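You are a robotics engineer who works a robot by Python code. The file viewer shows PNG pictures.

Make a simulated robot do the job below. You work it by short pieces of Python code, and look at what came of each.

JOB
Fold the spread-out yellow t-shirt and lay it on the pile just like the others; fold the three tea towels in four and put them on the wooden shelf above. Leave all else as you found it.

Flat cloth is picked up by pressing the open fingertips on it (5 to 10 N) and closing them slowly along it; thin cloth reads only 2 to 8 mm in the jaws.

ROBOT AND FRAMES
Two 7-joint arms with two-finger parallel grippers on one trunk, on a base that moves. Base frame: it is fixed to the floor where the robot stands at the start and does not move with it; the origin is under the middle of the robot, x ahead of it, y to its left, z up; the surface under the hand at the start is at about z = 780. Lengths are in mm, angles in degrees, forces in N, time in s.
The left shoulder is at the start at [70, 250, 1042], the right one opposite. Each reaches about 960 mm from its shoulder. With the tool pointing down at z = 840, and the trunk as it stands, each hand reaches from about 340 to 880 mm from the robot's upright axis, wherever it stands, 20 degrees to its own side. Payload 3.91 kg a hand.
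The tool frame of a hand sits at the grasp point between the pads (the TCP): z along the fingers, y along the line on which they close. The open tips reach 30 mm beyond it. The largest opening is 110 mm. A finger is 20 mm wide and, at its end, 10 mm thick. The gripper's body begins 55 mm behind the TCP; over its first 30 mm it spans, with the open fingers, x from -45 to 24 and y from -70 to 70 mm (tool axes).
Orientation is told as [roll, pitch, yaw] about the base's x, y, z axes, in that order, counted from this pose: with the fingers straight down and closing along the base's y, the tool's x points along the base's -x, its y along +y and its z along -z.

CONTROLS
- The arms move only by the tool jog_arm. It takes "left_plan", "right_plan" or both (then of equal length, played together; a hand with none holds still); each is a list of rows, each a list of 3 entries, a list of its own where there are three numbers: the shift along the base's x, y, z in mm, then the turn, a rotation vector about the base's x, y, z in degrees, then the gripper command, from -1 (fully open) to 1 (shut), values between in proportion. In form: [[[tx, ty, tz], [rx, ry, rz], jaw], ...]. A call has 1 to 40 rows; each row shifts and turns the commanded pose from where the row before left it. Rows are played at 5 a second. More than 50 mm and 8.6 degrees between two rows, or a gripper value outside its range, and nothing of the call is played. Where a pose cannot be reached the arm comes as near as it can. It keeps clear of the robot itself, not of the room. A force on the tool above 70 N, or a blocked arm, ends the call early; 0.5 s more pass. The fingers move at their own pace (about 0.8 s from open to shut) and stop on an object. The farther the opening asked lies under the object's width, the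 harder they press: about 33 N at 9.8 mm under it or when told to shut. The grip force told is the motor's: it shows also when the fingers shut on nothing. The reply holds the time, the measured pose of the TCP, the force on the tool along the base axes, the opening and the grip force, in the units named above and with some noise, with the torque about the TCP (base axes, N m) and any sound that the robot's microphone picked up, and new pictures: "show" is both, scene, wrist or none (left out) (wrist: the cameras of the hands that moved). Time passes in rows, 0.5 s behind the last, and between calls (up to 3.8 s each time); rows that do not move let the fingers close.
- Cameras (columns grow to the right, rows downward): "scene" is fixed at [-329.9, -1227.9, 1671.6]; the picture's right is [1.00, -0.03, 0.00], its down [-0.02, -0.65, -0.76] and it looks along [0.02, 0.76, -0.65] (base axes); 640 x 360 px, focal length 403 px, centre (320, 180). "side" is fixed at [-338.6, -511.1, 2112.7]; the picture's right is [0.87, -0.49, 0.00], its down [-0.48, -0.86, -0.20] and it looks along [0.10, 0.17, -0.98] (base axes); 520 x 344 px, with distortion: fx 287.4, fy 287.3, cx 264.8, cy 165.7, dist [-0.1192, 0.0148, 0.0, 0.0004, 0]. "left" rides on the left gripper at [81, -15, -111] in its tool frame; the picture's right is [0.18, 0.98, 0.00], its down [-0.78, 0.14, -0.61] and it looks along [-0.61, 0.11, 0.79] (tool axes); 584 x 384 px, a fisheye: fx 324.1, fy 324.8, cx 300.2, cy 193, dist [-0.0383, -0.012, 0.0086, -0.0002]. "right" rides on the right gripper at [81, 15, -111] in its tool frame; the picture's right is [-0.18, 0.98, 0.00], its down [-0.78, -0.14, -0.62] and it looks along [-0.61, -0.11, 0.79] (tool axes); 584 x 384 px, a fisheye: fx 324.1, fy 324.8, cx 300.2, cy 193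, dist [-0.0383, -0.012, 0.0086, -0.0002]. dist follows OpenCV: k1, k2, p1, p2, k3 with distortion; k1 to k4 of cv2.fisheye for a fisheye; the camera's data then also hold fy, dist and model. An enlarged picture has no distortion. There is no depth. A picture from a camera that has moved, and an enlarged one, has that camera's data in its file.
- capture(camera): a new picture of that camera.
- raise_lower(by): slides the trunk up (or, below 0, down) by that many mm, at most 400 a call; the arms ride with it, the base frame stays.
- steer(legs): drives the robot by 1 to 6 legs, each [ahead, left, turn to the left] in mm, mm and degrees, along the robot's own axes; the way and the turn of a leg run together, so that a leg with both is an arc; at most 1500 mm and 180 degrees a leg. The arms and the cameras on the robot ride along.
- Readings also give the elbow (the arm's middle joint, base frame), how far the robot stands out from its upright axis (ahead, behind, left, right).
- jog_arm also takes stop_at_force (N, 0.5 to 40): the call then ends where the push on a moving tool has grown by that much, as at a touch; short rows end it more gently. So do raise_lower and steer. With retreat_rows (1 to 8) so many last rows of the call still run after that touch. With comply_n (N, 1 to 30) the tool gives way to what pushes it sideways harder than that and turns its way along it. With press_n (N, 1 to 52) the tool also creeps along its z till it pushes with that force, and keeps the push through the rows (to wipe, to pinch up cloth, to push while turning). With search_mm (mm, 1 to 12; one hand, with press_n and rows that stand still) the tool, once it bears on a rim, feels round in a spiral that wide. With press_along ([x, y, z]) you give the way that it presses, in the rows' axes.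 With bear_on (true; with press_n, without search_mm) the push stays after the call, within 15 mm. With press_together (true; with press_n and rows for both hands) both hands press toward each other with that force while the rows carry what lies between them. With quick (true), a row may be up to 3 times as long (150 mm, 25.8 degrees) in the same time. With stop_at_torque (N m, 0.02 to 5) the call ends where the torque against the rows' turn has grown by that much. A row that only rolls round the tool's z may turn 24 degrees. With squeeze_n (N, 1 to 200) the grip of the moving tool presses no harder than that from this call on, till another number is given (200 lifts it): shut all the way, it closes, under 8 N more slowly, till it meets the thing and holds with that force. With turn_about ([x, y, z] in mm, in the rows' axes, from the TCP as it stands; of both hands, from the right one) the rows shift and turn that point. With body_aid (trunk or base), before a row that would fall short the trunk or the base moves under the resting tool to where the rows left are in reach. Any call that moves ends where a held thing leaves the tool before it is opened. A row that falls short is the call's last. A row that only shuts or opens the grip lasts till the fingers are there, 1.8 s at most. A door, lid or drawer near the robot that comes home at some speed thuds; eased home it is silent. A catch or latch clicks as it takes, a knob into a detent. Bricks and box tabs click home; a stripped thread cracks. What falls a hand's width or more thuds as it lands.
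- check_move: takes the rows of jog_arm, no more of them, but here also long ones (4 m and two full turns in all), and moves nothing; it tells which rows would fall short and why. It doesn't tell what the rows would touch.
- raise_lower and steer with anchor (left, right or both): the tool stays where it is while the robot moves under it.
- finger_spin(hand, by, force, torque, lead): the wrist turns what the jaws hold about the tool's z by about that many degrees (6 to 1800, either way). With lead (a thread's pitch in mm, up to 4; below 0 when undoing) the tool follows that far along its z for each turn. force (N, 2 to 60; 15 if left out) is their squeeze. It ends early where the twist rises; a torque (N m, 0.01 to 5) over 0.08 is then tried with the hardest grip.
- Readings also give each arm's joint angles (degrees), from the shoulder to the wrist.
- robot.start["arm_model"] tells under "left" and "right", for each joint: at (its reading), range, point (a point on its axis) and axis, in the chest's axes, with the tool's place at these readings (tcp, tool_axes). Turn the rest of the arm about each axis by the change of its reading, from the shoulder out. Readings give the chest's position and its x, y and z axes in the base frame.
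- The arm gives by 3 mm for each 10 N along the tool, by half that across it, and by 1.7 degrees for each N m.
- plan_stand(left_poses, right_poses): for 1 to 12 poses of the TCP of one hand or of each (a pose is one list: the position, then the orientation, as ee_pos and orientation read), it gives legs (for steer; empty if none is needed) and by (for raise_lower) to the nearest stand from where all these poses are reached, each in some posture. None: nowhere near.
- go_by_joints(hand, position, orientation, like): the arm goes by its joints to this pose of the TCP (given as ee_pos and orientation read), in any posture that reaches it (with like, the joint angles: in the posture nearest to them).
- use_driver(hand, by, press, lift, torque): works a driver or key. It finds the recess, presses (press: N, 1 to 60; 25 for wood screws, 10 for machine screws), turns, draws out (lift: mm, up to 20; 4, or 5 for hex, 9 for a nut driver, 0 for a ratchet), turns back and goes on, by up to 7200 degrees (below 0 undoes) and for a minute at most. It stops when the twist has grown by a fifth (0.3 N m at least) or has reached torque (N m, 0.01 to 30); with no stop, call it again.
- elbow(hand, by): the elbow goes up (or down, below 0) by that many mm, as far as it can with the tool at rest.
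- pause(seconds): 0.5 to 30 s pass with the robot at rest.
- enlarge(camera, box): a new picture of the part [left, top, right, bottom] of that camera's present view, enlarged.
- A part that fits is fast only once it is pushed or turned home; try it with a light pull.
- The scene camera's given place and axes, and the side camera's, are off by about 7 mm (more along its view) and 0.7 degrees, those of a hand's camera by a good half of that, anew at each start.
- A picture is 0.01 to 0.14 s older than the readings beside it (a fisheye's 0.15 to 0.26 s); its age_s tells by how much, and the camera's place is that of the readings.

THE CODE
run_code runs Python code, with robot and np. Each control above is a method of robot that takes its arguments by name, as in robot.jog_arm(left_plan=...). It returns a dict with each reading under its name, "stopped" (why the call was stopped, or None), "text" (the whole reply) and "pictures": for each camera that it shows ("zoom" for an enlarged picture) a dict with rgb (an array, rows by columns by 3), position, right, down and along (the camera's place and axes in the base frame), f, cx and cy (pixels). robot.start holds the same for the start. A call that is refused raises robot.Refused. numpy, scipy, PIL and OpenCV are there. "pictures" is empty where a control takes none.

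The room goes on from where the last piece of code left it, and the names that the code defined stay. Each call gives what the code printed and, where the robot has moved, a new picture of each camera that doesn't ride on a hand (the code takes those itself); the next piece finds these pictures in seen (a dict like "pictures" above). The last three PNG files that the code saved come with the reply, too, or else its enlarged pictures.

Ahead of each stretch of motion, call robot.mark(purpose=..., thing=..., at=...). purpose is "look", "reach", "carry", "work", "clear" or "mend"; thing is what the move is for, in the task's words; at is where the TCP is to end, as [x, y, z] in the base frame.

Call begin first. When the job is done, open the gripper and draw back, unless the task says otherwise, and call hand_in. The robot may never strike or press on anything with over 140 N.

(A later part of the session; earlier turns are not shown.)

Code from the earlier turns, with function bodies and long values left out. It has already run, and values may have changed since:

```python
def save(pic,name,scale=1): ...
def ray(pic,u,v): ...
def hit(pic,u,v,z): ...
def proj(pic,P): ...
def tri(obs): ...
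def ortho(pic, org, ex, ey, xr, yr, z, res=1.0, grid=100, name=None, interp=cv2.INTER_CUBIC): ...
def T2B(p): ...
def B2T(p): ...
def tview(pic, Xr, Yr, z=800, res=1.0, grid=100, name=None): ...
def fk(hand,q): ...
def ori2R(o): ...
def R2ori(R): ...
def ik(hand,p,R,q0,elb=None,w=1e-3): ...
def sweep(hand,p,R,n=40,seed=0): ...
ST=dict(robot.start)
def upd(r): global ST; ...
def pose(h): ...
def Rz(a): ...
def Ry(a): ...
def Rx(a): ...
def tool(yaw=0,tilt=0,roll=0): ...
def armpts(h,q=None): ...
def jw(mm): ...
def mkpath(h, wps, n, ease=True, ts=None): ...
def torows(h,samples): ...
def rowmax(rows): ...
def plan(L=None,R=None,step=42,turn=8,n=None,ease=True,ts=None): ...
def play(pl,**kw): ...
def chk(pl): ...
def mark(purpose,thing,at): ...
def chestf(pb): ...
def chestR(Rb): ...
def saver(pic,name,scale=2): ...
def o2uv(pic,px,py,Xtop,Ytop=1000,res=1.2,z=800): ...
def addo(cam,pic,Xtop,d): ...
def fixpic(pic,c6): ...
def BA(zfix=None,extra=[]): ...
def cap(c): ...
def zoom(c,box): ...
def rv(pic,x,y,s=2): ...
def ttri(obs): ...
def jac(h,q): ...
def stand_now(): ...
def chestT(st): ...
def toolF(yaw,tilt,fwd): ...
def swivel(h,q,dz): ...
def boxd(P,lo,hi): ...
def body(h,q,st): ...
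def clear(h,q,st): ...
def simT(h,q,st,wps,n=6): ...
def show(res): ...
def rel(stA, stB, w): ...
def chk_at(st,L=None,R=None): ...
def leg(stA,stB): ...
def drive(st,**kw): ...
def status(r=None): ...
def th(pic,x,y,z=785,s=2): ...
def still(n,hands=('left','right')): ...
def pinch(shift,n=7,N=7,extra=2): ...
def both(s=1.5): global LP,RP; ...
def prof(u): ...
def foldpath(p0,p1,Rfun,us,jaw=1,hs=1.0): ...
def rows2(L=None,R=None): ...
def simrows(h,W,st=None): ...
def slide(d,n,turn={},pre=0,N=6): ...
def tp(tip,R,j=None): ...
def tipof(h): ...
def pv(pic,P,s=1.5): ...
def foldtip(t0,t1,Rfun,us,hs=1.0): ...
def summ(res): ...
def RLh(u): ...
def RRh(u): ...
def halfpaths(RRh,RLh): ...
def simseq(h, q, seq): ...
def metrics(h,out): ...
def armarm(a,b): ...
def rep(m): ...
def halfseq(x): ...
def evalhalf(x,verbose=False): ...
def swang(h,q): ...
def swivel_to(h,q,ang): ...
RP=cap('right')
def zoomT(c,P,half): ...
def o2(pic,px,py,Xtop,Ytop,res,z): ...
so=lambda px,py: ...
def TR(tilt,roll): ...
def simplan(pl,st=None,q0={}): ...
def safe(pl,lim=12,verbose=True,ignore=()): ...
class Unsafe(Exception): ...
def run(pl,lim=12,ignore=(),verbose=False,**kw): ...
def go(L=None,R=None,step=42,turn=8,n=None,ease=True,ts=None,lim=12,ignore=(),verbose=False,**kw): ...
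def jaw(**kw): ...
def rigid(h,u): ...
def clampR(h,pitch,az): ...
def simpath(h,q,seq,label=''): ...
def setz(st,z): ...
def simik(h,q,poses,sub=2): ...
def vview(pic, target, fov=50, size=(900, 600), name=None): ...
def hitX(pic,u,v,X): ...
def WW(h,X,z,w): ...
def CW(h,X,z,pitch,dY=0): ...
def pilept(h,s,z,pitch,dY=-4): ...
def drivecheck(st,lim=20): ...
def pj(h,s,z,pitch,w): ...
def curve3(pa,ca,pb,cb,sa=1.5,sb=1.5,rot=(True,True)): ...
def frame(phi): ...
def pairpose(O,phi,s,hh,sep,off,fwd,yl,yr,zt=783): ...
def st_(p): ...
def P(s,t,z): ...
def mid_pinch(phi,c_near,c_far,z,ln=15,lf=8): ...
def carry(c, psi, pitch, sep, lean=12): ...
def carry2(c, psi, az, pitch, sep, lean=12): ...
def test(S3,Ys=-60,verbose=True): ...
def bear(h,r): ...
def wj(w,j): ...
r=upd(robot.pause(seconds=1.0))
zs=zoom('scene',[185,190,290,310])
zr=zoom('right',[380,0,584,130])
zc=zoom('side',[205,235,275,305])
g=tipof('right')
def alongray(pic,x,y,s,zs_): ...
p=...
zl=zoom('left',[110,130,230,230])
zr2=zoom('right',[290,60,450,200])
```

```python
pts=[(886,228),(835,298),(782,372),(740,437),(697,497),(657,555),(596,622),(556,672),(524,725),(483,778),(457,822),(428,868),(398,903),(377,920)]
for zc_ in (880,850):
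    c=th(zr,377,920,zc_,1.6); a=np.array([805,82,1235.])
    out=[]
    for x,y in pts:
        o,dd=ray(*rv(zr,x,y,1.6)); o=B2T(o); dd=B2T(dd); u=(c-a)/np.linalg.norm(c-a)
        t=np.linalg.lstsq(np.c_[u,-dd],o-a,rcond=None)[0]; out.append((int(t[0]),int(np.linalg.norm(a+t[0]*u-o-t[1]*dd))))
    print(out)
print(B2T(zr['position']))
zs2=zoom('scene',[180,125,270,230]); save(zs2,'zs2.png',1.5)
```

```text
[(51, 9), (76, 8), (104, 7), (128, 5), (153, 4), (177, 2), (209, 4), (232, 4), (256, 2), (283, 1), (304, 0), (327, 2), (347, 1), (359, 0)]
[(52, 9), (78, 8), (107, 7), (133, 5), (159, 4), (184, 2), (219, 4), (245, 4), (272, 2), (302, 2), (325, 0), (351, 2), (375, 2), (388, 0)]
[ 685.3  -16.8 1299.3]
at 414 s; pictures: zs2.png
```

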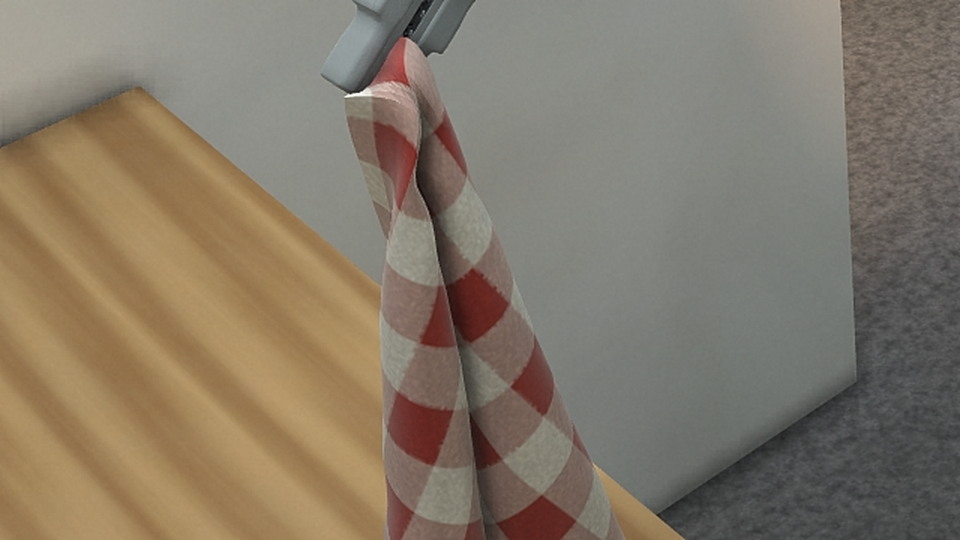

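```python
a=np.array([810,75,1240.]); s=0; prev=None
for x,y in [(377,920),(379,870),(371,838),(345,822),(300,832),(260,836),(215,805),(193,760),(205,710)]:
    o,dd=ray(*rv(zr,x,y,1.6)); o=B2T(o); dd=B2T(dd)
    for it in range(6):
        Lc=np.hypot(393,s+(0 if prev is None or it==0 else np.linalg.norm(p-prev)))
        b=(o-a)@dd; t=-b+np.sqrt(b*b-(o-a)@(o-a)+Lc*Lc); p=o+t*dd
    if prev is not None: s+=np.linalg.norm(p-prev)
    prev=p; print(np.round(p),round(s),np.round(proj(zs,T2B(p))[0]*1.5))
print([np.round(th(zr,x,y,z,1.6)) for x,y,z in[(398,903,864),(428,868,888),(457,822,912),(524,725,965)]])
print([ttri([(zs,x/1.5,y/1.5),rv(zl,u,v,1.3)]) for x,y,u,v in[(540,480,210,508),(578,456,350,478)]])
```

```text
[817.  30. 850.] 0 [415. 320.]
[816.  44. 848.] 13 [431. 334.]
[812.  54. 847.] 24 [448. 342.]
[804.  61. 846.] 35 [468. 343.]
[793.  64. 845.] 47 [487. 334.]
[783.  67. 844.] 58 [505. 328.]
[769.  81. 842.] 77 [539. 331.]
[761.  96. 839.] 95 [569. 341.]
[760. 111. 837.] 110 [587. 358.]
[array([818.,  31., 864.]), array([817.,  33., 888.]), array([816.,  38., 912.]), array([812.,  47., 965.])]
[(array([804.6, 112.9, 786.2]), array([11.1, 11.1])), (array([780.4, 121.3, 809.7]), array([20.4, 20.4]))]
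at 414 s; pictures: none, as the robot has not moved
```

```python
Rl=tool(-28,62)
mark('reach','red checked tea towel',[745,100,915])
r=go(L=[tp([665,165,955],Rl,jw(56))],R=[tp([822,72,1290],toolF(-45,0,56))],turn=6.5,verbose=True); status(r)
r=upd(robot.pause(seconds=1.0))
both()
zs=zoom('scene',[170,150,300,300]); save(zs,'zs.png',1.5)
```

```text
left {'err': np.float64(0.1), 'cl': {}, 'jm': [53, 33, 110, 38, 132, 40, 154]} qend [-13, 10, -28, 106, 0, -27, 3]
right {'err': np.float64(0.2), 'cl': {'chest': 0}, 'jm': [87, 3, 106, 28, 137, 25, 120]} qend [23, -20, -19, 115, -27, -87, 52]
arm-arm 120
stopped: None
t 418.1 stand [169.0, 123.6, -0.1, 1472.4]
left p [641.4 177.9 968.8] z [0.78, -0.42, -0.47] y [0.47, 0.88, -0.0] w 56.9 gf 0.0 F [ 0.6 -0.1 -0.9] elb [168, 436, 1084] q [-13, 11, -28, 106, 1, -27, 3]
right p [ 796.9   72.2 1306.5] z [0.83, 0.0, -0.56] y [0.4, 0.71, 0.59] w 2.0 gf 9.8 F [ 0.4  0.7 -0.6] elb [431, -48, 1130] q [26, -10, -25, 115, -20, -91, 63]
at 422 s; pictures: scene, side, l.png, r.png, zs.png
```

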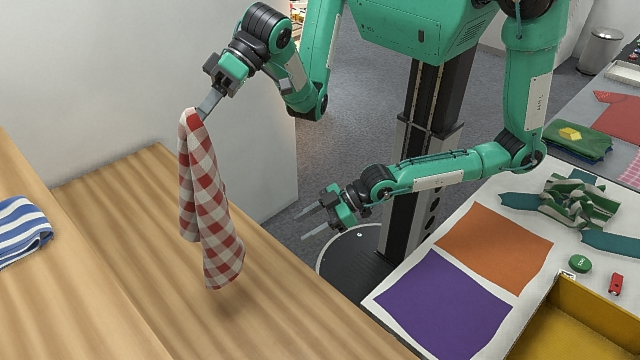

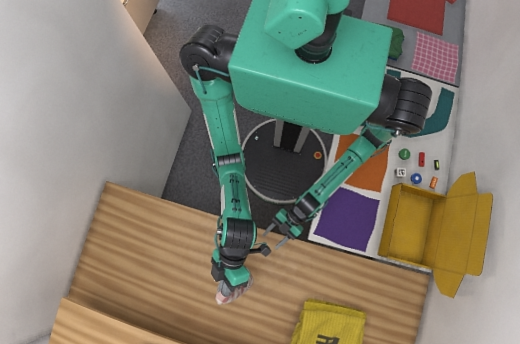

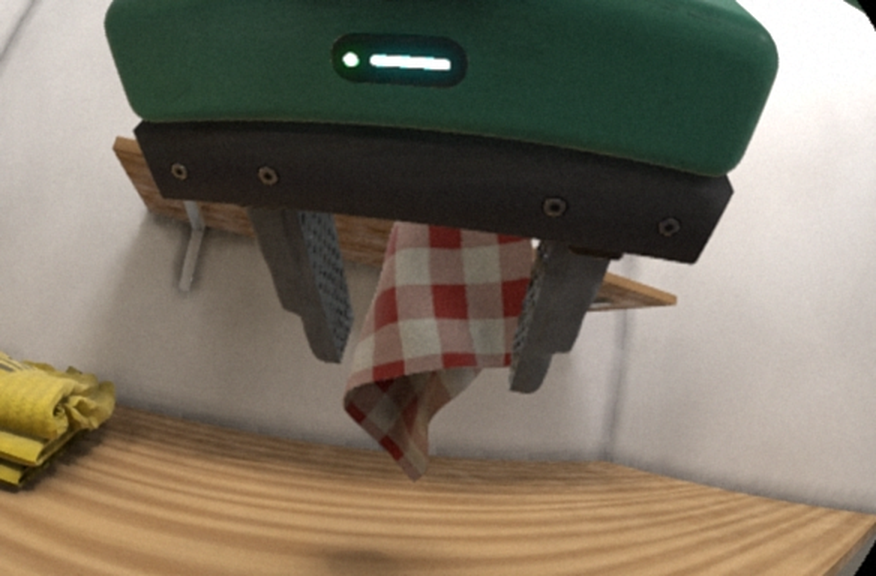

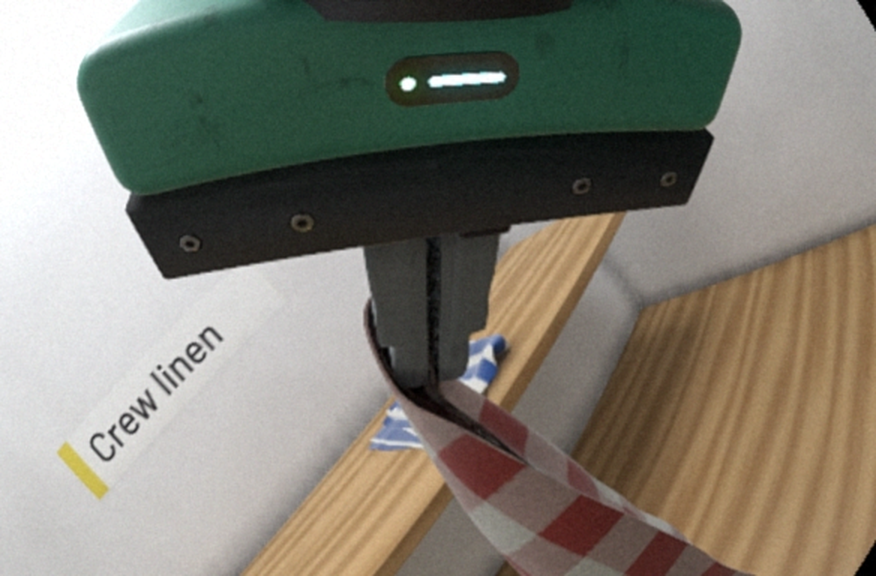

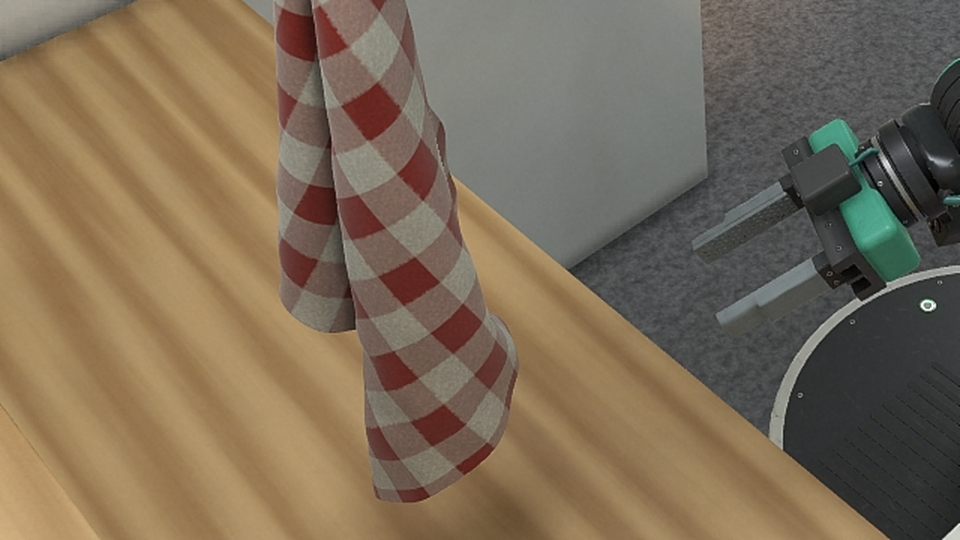

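```python
zl=zoom('left',[190,50,390,250]); saver(zl,'zl.png',1.5)
zr=zoom('right',[0,0,260,140]); saver(zr,'zr.png',1.6)
zs=zoom('scene',[170,100,290,230]); save(zs,'zs2.png',1.5)
```

```text
at 422 s; pictures: zl.png, zr.png, zs2.png
```

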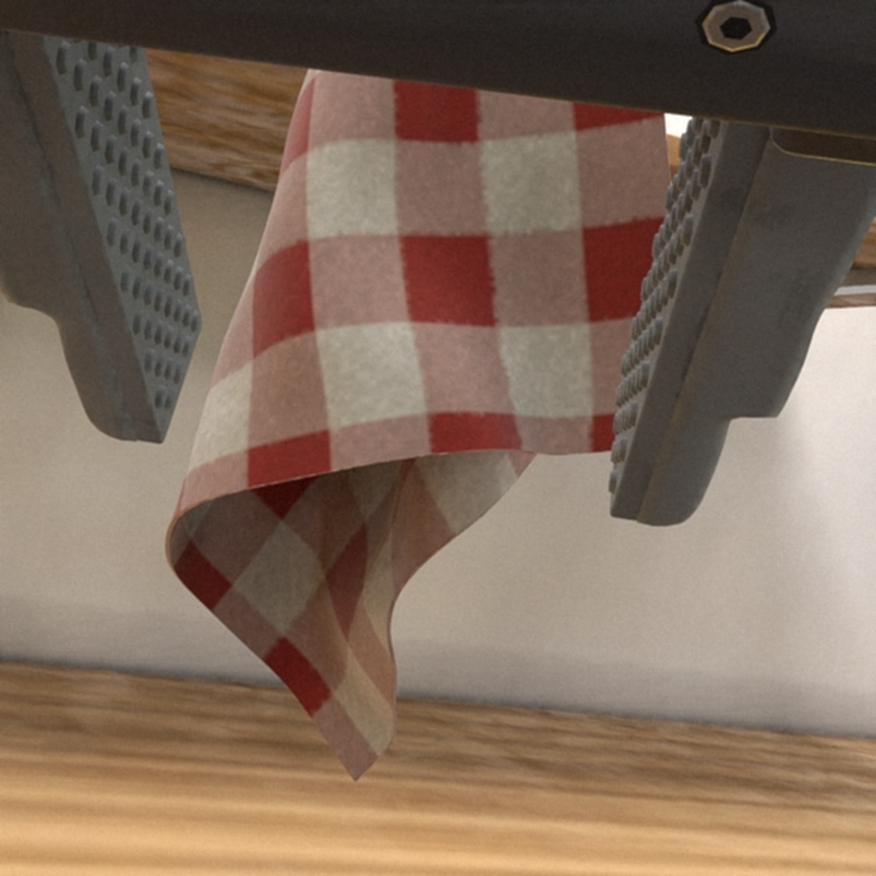

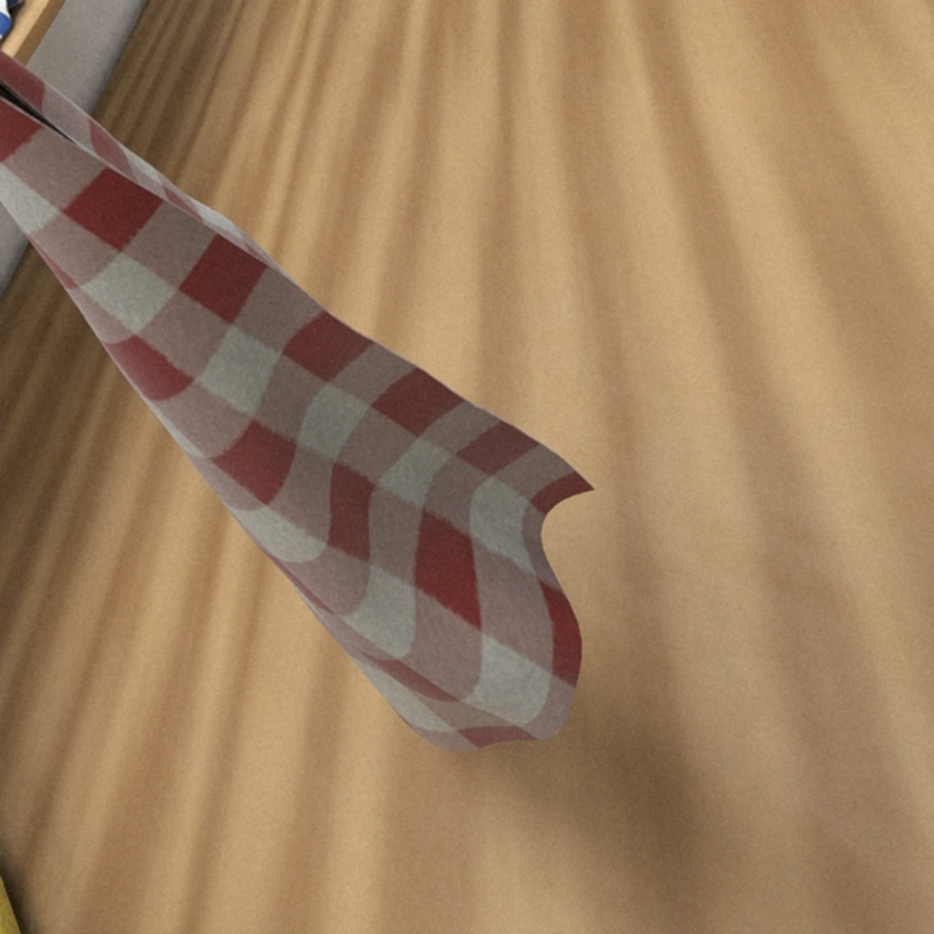

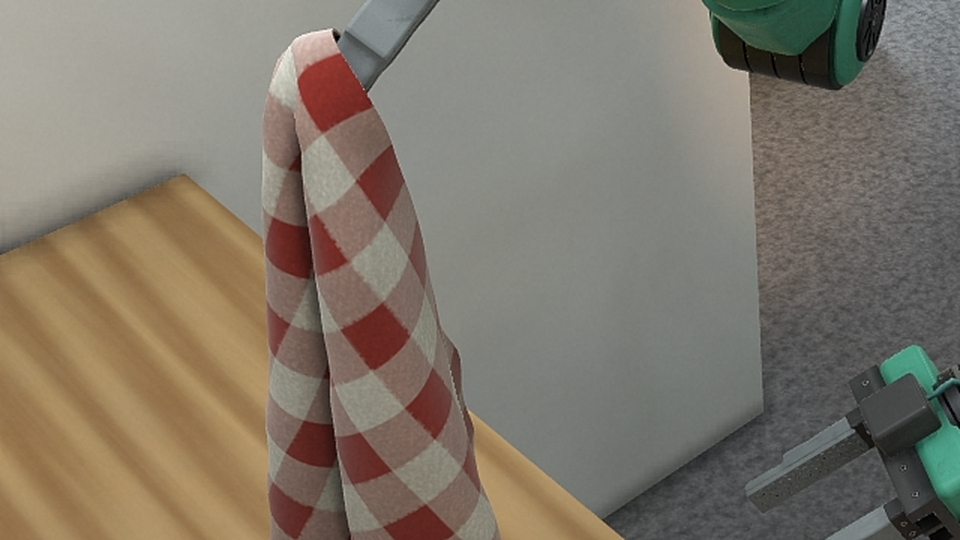

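```python
M_=[('band in 1 top',(593,416),(531,501)),('band in 1 edge',(594,453),(546,514)),('2 top',(513,414),(533,576)),('2 edge',(521,450),(556,582)),('3 top',(429,416),(552,673)),('3 edge',(431,455),(577,682)),('red4 a',(591,323),(487,474)),('red4 b',(584,229),(455,455)),('E1',(667,217),(500,419)),('E1b',(665,114),(469,402))]
for nm,a_,b_ in M_: print(nm,ttri([rv(zl,*a_,1.5),rv(zr,*b_,1.6)]))
print([np.round(th(zr,595,489,z,1.6)) for z in (920,910,900,890)])
print(B2T(zl['position']),B2T(zr['position']))
```

```text
band in 1 top (array([793.5,  53.6, 965.3]), array([2.3, 2.3]))
band in 1 edge (array([792.2,  53. , 956.1]), array([2., 2.]))
2 top (array([794.6,  76.6, 962.1]), array([1.8, 1.8]))
2 edge (array([791.7,  73.5, 953.7]), array([2.6, 2.6]))
3 top (array([792.3, 100.3, 957.9]), array([1.8, 1.8]))
3 edge (array([789.7,  98.2, 948.8]), array([2.9, 2.9]))
red4 a (array([797.3,  56.7, 989.1]), array([1.4, 1.4]))
red4 b (array([ 797.9,   61.8, 1013.1]), array([1.8, 1.8]))
E1 (array([ 783.9,   45. , 1018.6]), array([2.8, 2.8]))
E1b (array([ 782.7,   51.2, 1044.6]), array([2.3, 2.3]))
[array([787.,  25., 920.]), array([790.,  22., 910.]), array([793.,  19., 900.]), array([795.,  16., 890.])]
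[516.  229.9 948.9] [ 676.3  137.4 1330.1]
at 422 s; pictures: none, as the robot has not moved
```

```python
Cn=np.array([777,36,957.]); now=stand_now()
for az,pit in[(15,62),(10,58),(5,55)]:
    Rl=tool(az,pit); u=Rz(az)@[1,0,0]; v=Rz(az)@[0,1,0]
    tipg=Cn+24*u+3*v+[0,0,8]; pre=tipg-55*u+[0,0,8]
    simpath('left',np.array(ST['left_joint angles']),[(now,*pose('left')),(now,*tp(pre,Rl)[:2]),(now,*tp(tipg,Rl)[:2])],str((az,pit)))
    pl=plan(L=[tp(pre,Rl,jw(34))]); print(chk(pl)[:200])
```

```text
(15, 62) left {'err': np.float64(0.2), 'cl': {'chest': -21}, 'jm': [50, 3, 109, 41, 93, 55, 98]} [11, -20, -34, 67, -68, -57, 74] sw -12
every row is in reach
(10, 58) left {'err': np.float64(0.2), 'cl': {'chest': -20}, 'jm': [51, 3, 112, 41, 100, 60, 109]} [9, -20, -31, 71, -61, -53, 63] sw -15
every row is in reach
(5, 55) left {'err': np.float64(0.2), 'cl': {'chest': -18}, 'jm': [52, 3, 115, 41, 107, 63, 119]} [8, -20, -29, 74, -54, -50, 53] sw -16
every row is in reach
at 422 s; pictures: scene, side
```

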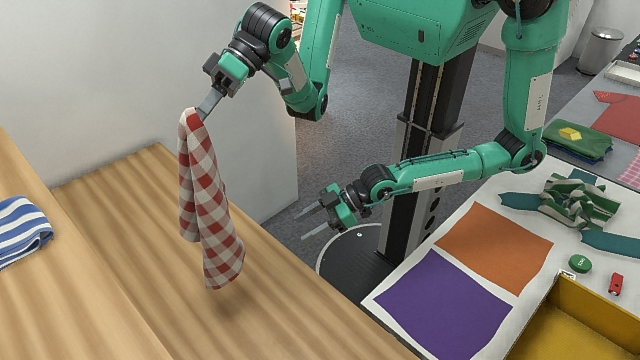

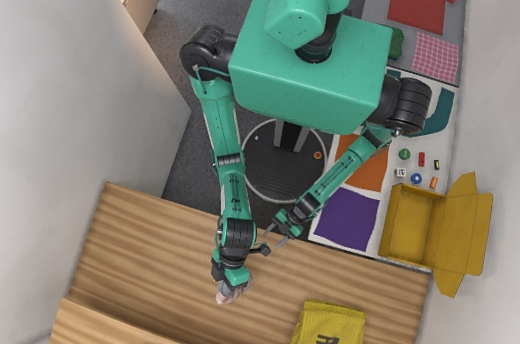

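```python
az,pit=12,58; Rl=tool(az,pit); u=Rz(az)@[1,0,0]; v=Rz(az)@[0,1,0]
tipg=Cn+24*u+3*v+[0,0,8]; pre=tipg-50*u+[0,0,8]
mark('reach','red checked tea towel',tipg-30*Rl[:,2])
r=go(L=[tp(pre,Rl,jw(34))],turn=6); status(r)
both()
zl=zoom('left',[210,70,370,230]); saver(zl,'zl.png',1.5)
```

```text
stopped: None
t 425.9 stand [169.0, 123.6, -0.1, 1473.1]
left p [726.   27.6 989.1] z [0.83, 0.17, -0.53] y [-0.2, 0.98, 0.0] w 33.9 gf 0.0 F [-1.2 -1.1 -1.2] elb [358, 302, 1098] q [16, -8, -56, 77, -47, -73, 76]
right p [ 796.4   71.2 1306.6] z [0.83, 0.0, -0.56] y [0.39, 0.71, 0.59] w 2.0 gf 10.5 F [ 0.5  0.6 -0.5] elb [429, -48, 1130] q [26, -10, -25, 115, -20, -91, 63]
at 427 s; pictures: scene, side, l.png, r.png, zl.png
```

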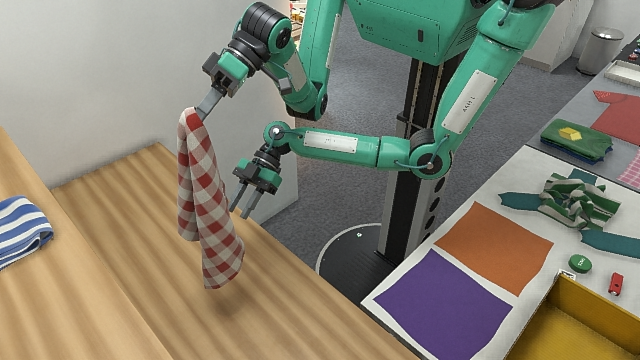

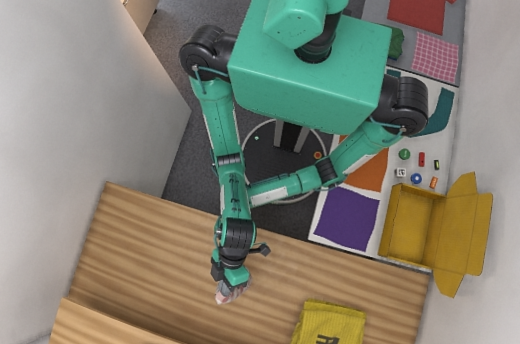

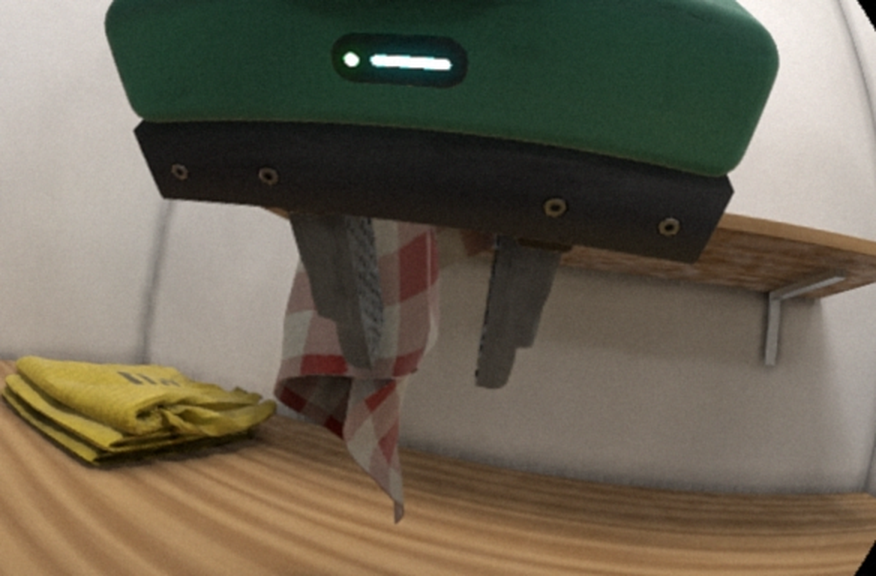

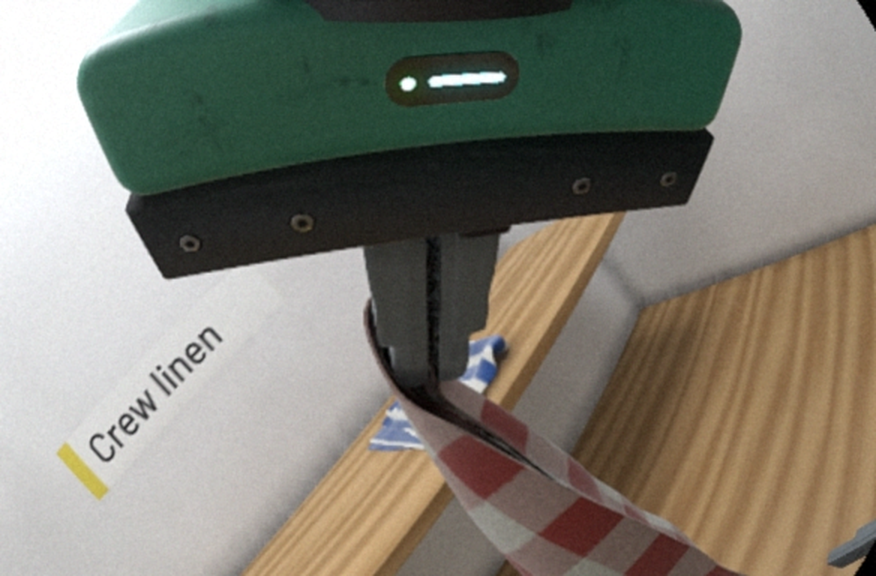

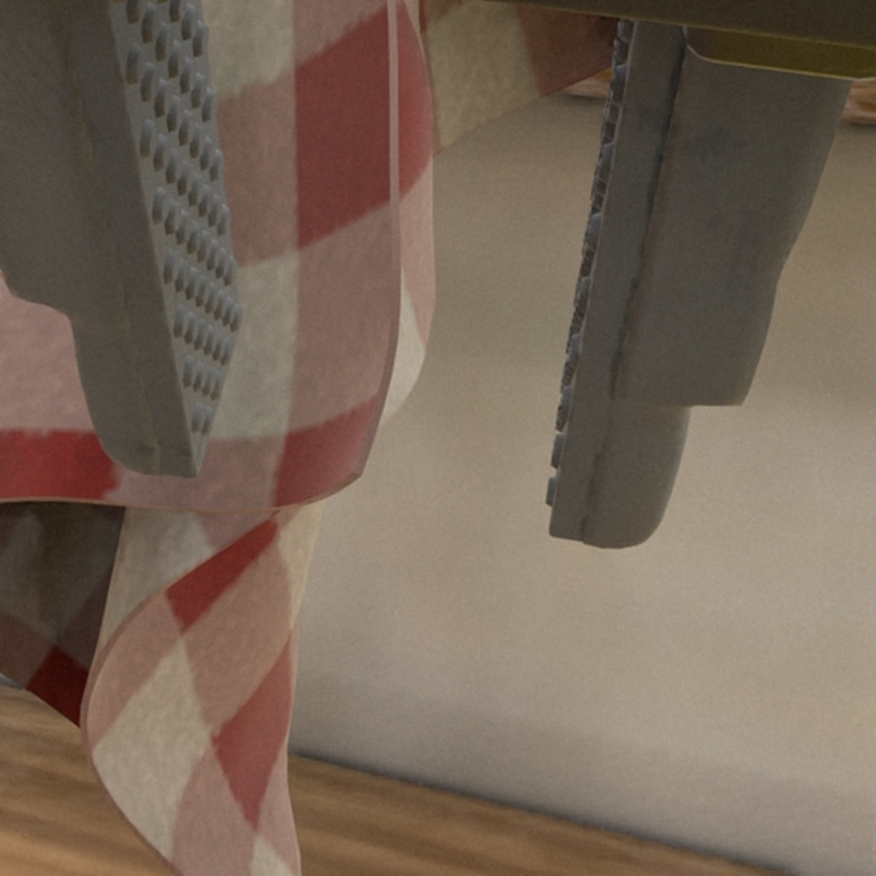

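```python
c2,e2=ttri([rv(zl,360,474,1.5),rv(zr,595,489,1.6)]); print(c2,e2)
p,R=pose('left'); print('in tool',(c2-tipof('left'))@R)
print([ (th(zl,360,474,z,1.5)).round() for z in (950,957,964)])
```

```text
[773.9  39.5 965.4] [2.5 2.5]
in tool [-6.   1.9 24.4]
[array([958., 101., 950.]), array([869.,  72., 957.]), array([780.,  44., 964.])]
at 427 s; pictures: none, as the robot has not moved
```

```python
Cn=np.array([775,39,964.]); tipg=Cn+24*u+2*v+[0,0,5]
r=go(L=[tp(tipg,Rl,jw(32))],n=4); r=jaw(left=1); status(r)
both()
zl=zoom('left',[210,70,370,230]); saver(zl,'zl.png',1.5)
```

```text
stopped: None
t 429.4 stand [169.0, 123.6, -0.1, 1472.3]
left p [773.9  39.9 984.8] z [0.83, 0.18, -0.53] y [-0.21, 0.98, 0.0] w 1.8 gf 33.6 F [-1.5 -1.1 -1.2] elb [401, 308, 1112] q [22, -7, -57, 71, -41, -71, 78]
right p [ 796.7   70.6 1306.6] z [0.83, 0.0, -0.56] y [0.4, 0.71, 0.59] w 2.0 gf 10.1 F [ 0.6  0.4 -0.7] elb [429, -48, 1129] q [26, -10, -25, 115, -20, -91, 63]
at 431 s; pictures: scene, side, l.png, r.png, zl.png
```

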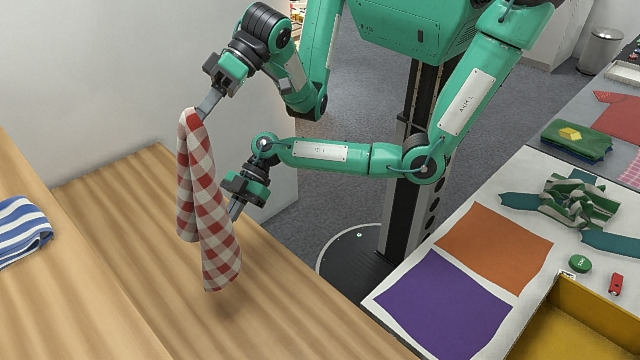

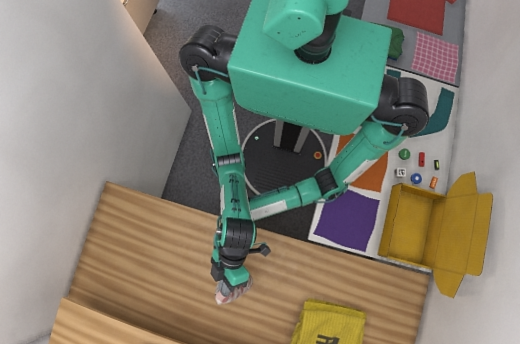

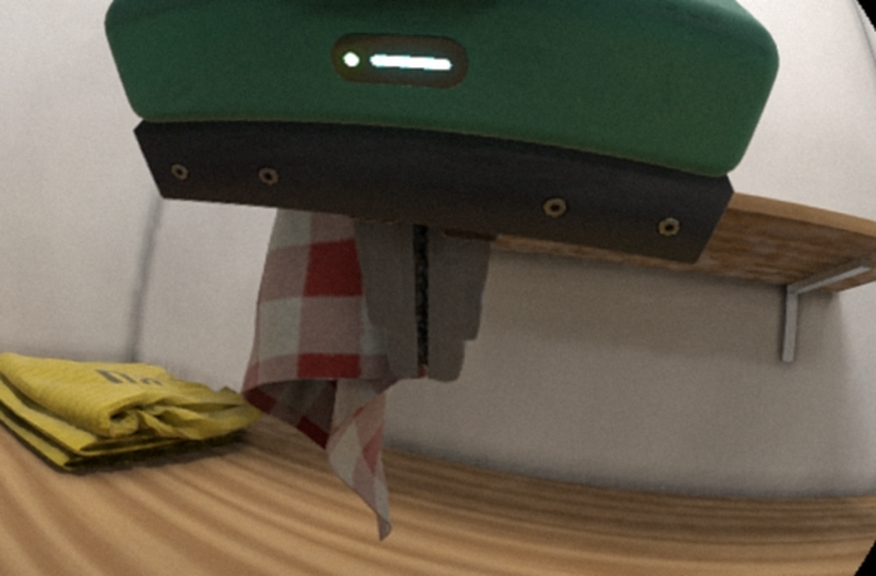

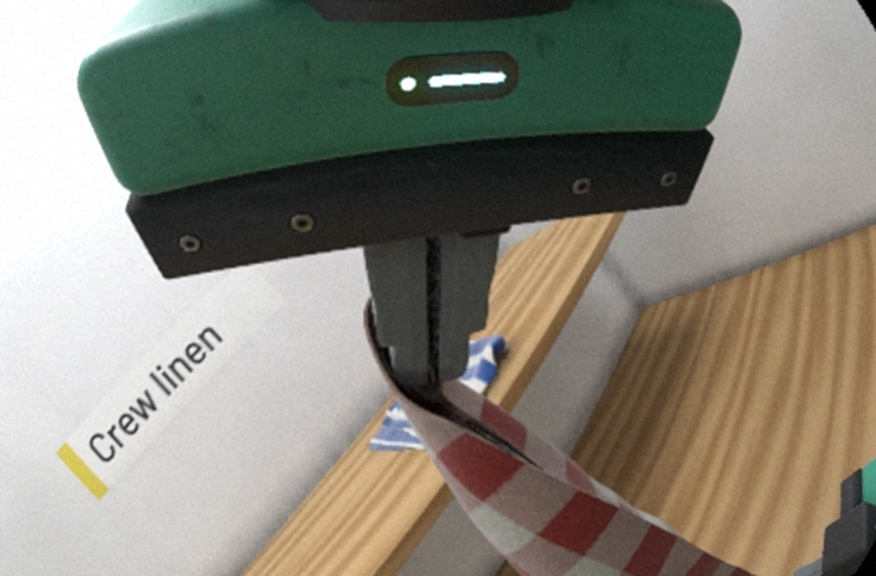

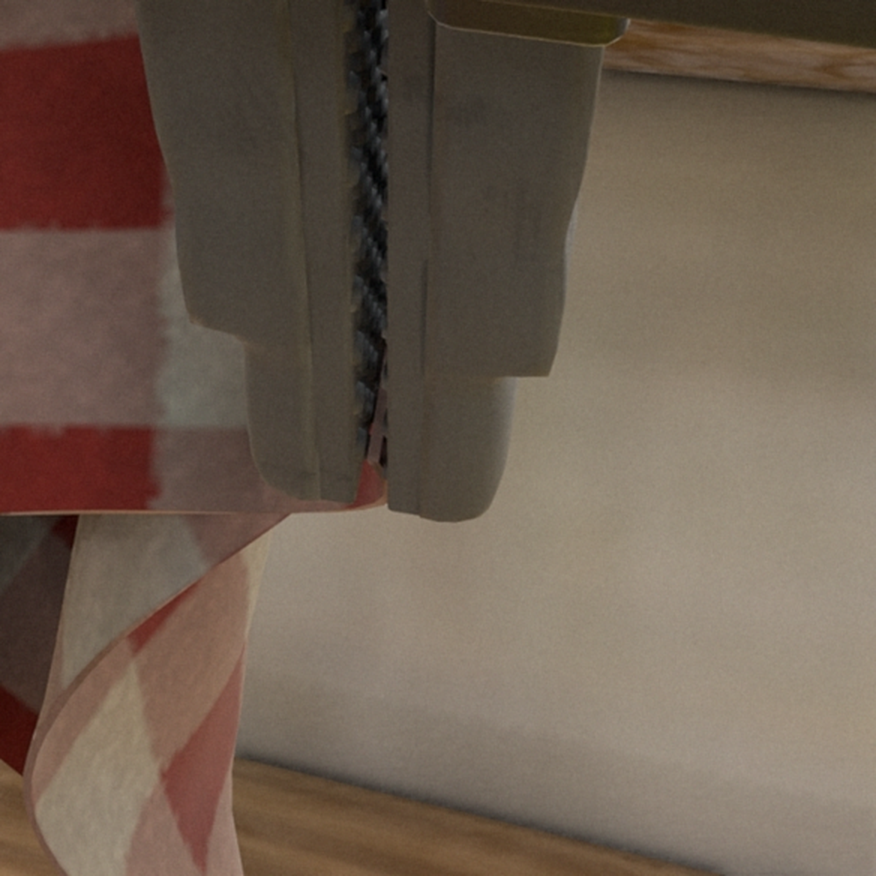

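```python
phi=-15; O=np.array([775,0.]); d,e=frame(phi)
def pair2(s,hh,sep,off,fwd,yl=-90,yr=90,ll=0,lr=0,zt=783):
    c=np.array([O[0],O[1],zt+hh])+s*d+off*e
    return tp(c+e*sep/2,Rz(phi)@toolF(yl,ll,fwd)),tp(c-e*sep/2,Rz(phi)@toolF(yr,lr,fwd))
Dl,Dr=pair2(-15,335,316,0,44,ll=8,lr=0)
L=[tp([760,115,1005],Rz(-12)@toolF(-15,0,55)),tp([780,172,1075],Rz(-15)@toolF(-55,4,48)),Dl]
R_=[tp([805,10,1262],toolF(-5,0,54)),tp([760,-88,1190],Rz(-8)@toolF(45,0,49)),Dr]
mark('work','red checked tea towel',Dl[0])
pl=plan(L,R_,step=30,turn=6,ts=[0.33,0.68,1]); print(len(pl['left_plan']))
A_=mkpath('left',L,30,True,[0.33,0.68,1]); B_=mkpath('right',R_,30,True,[0.33,0.68,1])
print([int(np.linalg.norm(a[0]+30*a[1][:,2]-b[0]-30*b[1][:,2])) for a,b in zip(A_,B_)])
r=run(pl,verbose=True); status(r)
both()
zs=zoom('scene',[120,130,320,340]); save(zs,'zs.png',1.5)
```

```text
25
[321, 319, 315, 310, 305, 300, 295, 290, 286, 282, 278, 274, 271, 270, 270, 271, 274, 278, 282, 285, 287, 290, 294, 298, 302, 306, 310, 313, 315, 315]
left {'err': np.float64(0.3), 'cl': {'chest': 22}, 'jm': [86, 17, 63, 34, 123, 44, 95]} qend [60, 33, -84, 108, 27, -60, -23]
right {'err': np.float64(0.3), 'cl': {'chest': 31}, 'jm': [89, 13, 100, 17, 144, 20, 110]} qend [24, 48, -47, 127, 9, -86, -19]
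arm-arm 46
stopped: None
t 437.2 stand [169.0, 123.6, -0.1, 1472.7]
left p [ 782.6  166.8 1139.4] z [0.63, -0.31, -0.71] y [0.7, -0.18, 0.69] w 1.8 gf 32.5 F [ 0.5 -0.3 -0.7] elb [539, 576, 1304] q [60, 33, -84, 108, 26, -60, -23]
right p [ 699.8 -141.8 1139.8] z [0.67, -0.18, -0.72] y [-0.7, 0.18, -0.69] w 2.0 gf 10.1 F [ 0.7  0.6 -0.4] elb [365, -411, 1220] q [24, 47, -47, 127, 8, -87, -20]
at 438 s; pictures: scene, side, l.png, r.png, zs.png
```

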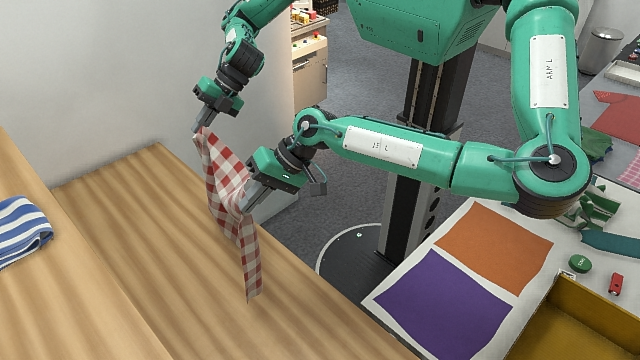

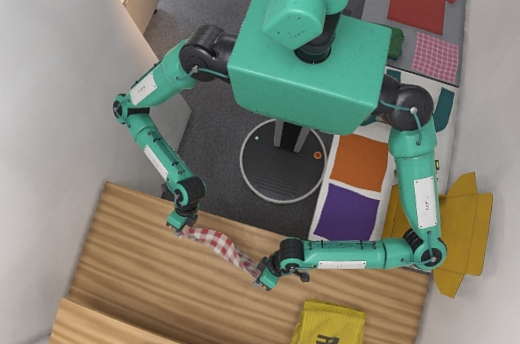

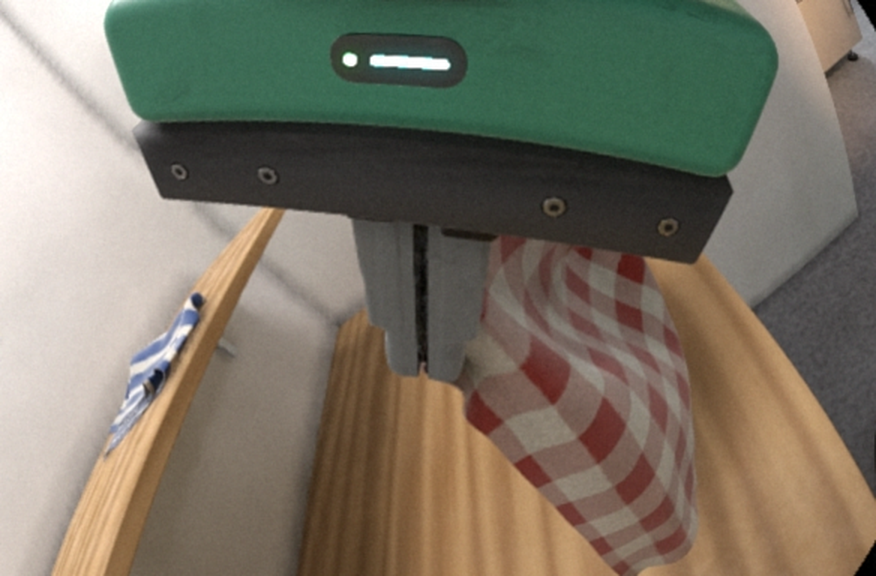

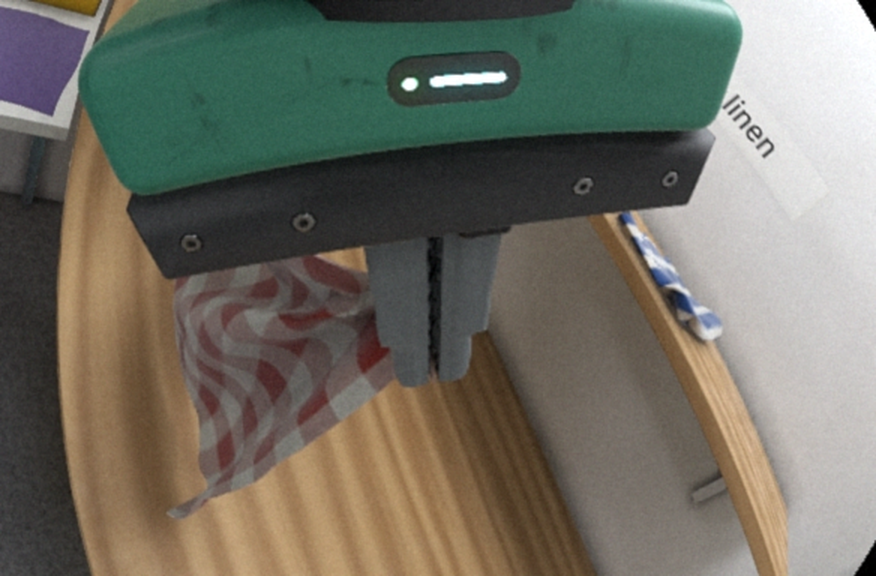

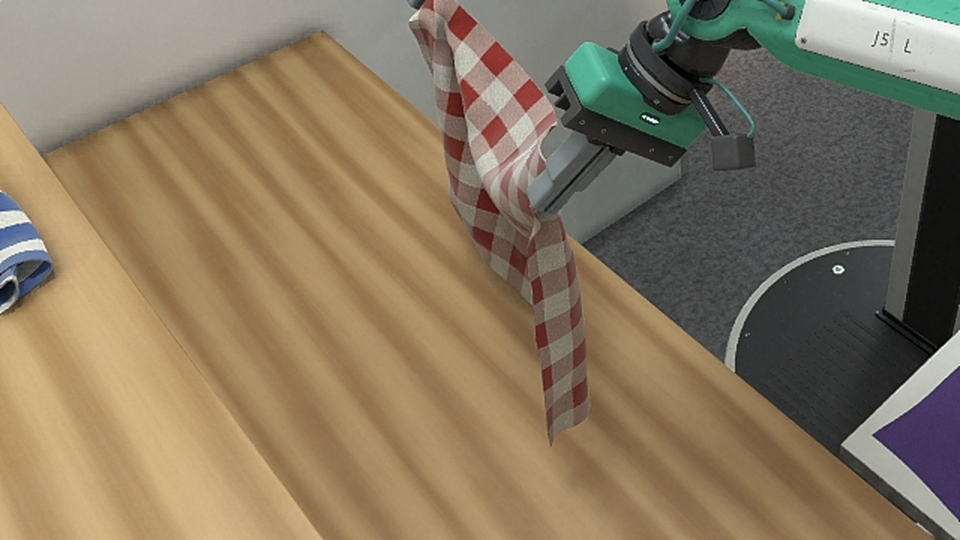

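```python
zc=zoom('side',[160,205,290,295]); save(zc,'zc.png',1.6)
zl=zoom('left',[90,0,330,240]); saver(zl,'zl.png',1.5)
zs2=zoom('scene',[170,105,290,235]); save(zs2,'zs2.png',1.5)
```

```text
at 438 s; pictures: zc.png, zl.png, zs2.png
```

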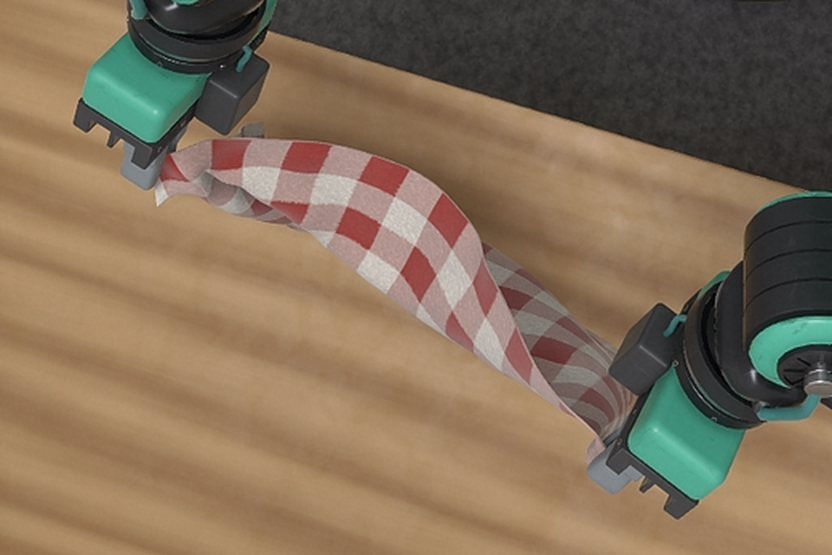

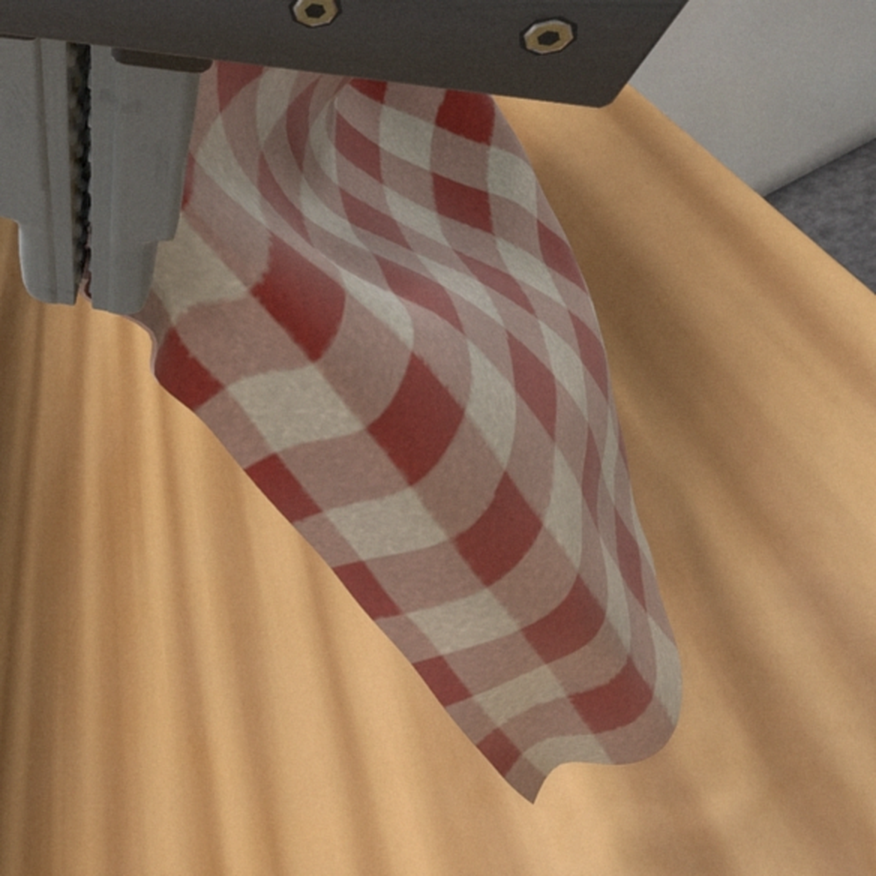

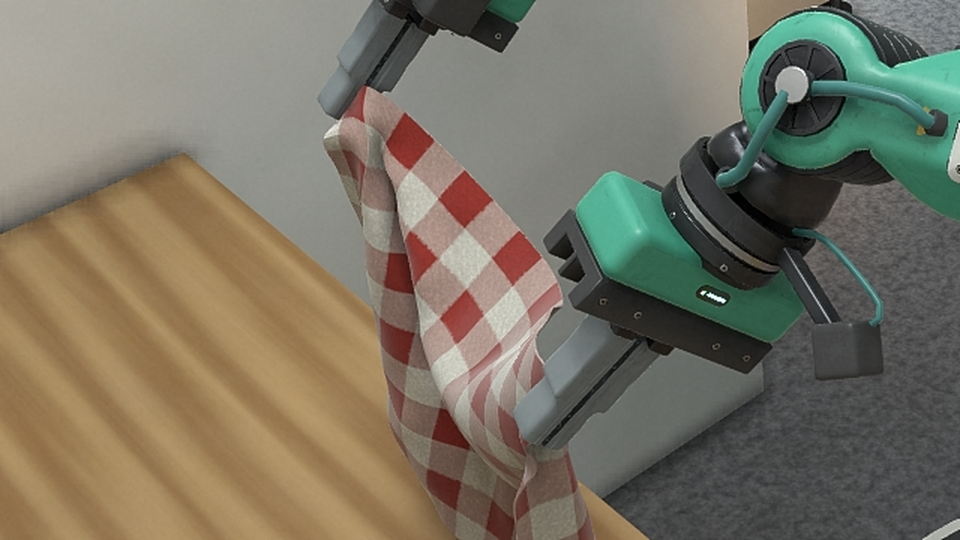

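```python
H=[((175,152),(368,88)),((212,140),(405,115)),((250,139),(437,140)),((292,141),(465,168)),((330,146),(494,200)),((374,157),(519,227)),((409,170),(541,256)),((443,191),(556,278)),((470,220),(562,303))]
Q=[ttri([(zc,a[0]/1.6,a[1]/1.6),(zs2,b[0]/1.5,b[1]/1.5)]) for a,b in H]
for i,(p,e_) in enumerate(Q): print(p,e_,round(np.linalg.norm(p-Q[i-1][0]),1))
print('LL',ttri([(zs,551/1.5,446/1.5),rv(zl,534,803,1.5)]))
print('LR',ttri([(zc,241/1.6,126/1.6),rv(RP,168,513,1.5)]))
print(tipof('left'),tipof('right'))
```

```text
[ 707.3 -134.  1128.4] [0.2 0.2] 181.3
[ 696.  -119.6 1110.7] [1. 1.] 25.4
[ 689.7 -100.6 1098.9] [1.8 1.8] 23.3
[ 685.7  -79.3 1087. ] [0.8 0.8] 24.7
[ 682.9  -58.7 1072.6] [1.4 1.4] 25.3
[ 683.2  -32.8 1066.6] [0.1 0.1] 26.7
[ 685.2  -10.9 1058.2] [0.2 0.2] 23.5
[ 691.6   12.8 1059.1] [0.3 0.3] 24.5
[ 703.4   33.9 1060. ] [0.4 0.4] 24.2
LL (array([845.1, 171. , 843.6]), array([2.8, 2.8]))
LR (array([ 698.4, -155. ,  892.9]), array([5.4, 5.4]))
[ 801.4  157.5 1118. ] [ 719.9 -147.3 1118.2]
at 438 s; pictures: none, as the robot has not moved
```

```python
Dl,Dr=pair2(-20,300,338,0,42,ll=8,lr=0)
mark('work','red checked tea towel',Dl[0])
r=go(L=[Dl],R=[Dr],n=4,verbose=True); status(r)
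both()
zs=zoom('scene',[150,120,310,330]); save(zs,'zs.png',1.5)
```

```text
left {'err': np.float64(0.1), 'cl': {}, 'jm': [110, 56, 62, 36, 138, 56, 148]} qend [58, 34, -85, 105, 26, -56, -24]
right {'err': np.float64(0.2), 'cl': {}, 'jm': [86, 70, 100, 18, 156, 29, 153]} qend [20, 49, -47, 124, 8, -82, -18]
arm-arm 232
stopped: None
t 439.2 stand [169.0, 123.6, -0.1, 1472.7]
left p [ 780.5  176.7 1104.7] z [0.61, -0.31, -0.73] y [0.72, -0.19, 0.67] w 1.8 gf 33.3 F [ 0.3 -0.6 -0.8] elb [530, 579, 1292] q [58, 34, -85, 106, 26, -57, -24]
right p [ 692.6 -153.  1105.9] z [0.65, -0.17, -0.74] y [-0.72, 0.19, -0.67] w 2.0 gf 10.9 F [ 0.8  0.1 -0.2] elb [348, -418, 1220] q [20, 49, -47, 124, 8, -82, -18]
at 440 s; pictures: scene, side, l.png, r.png, zs.png
```

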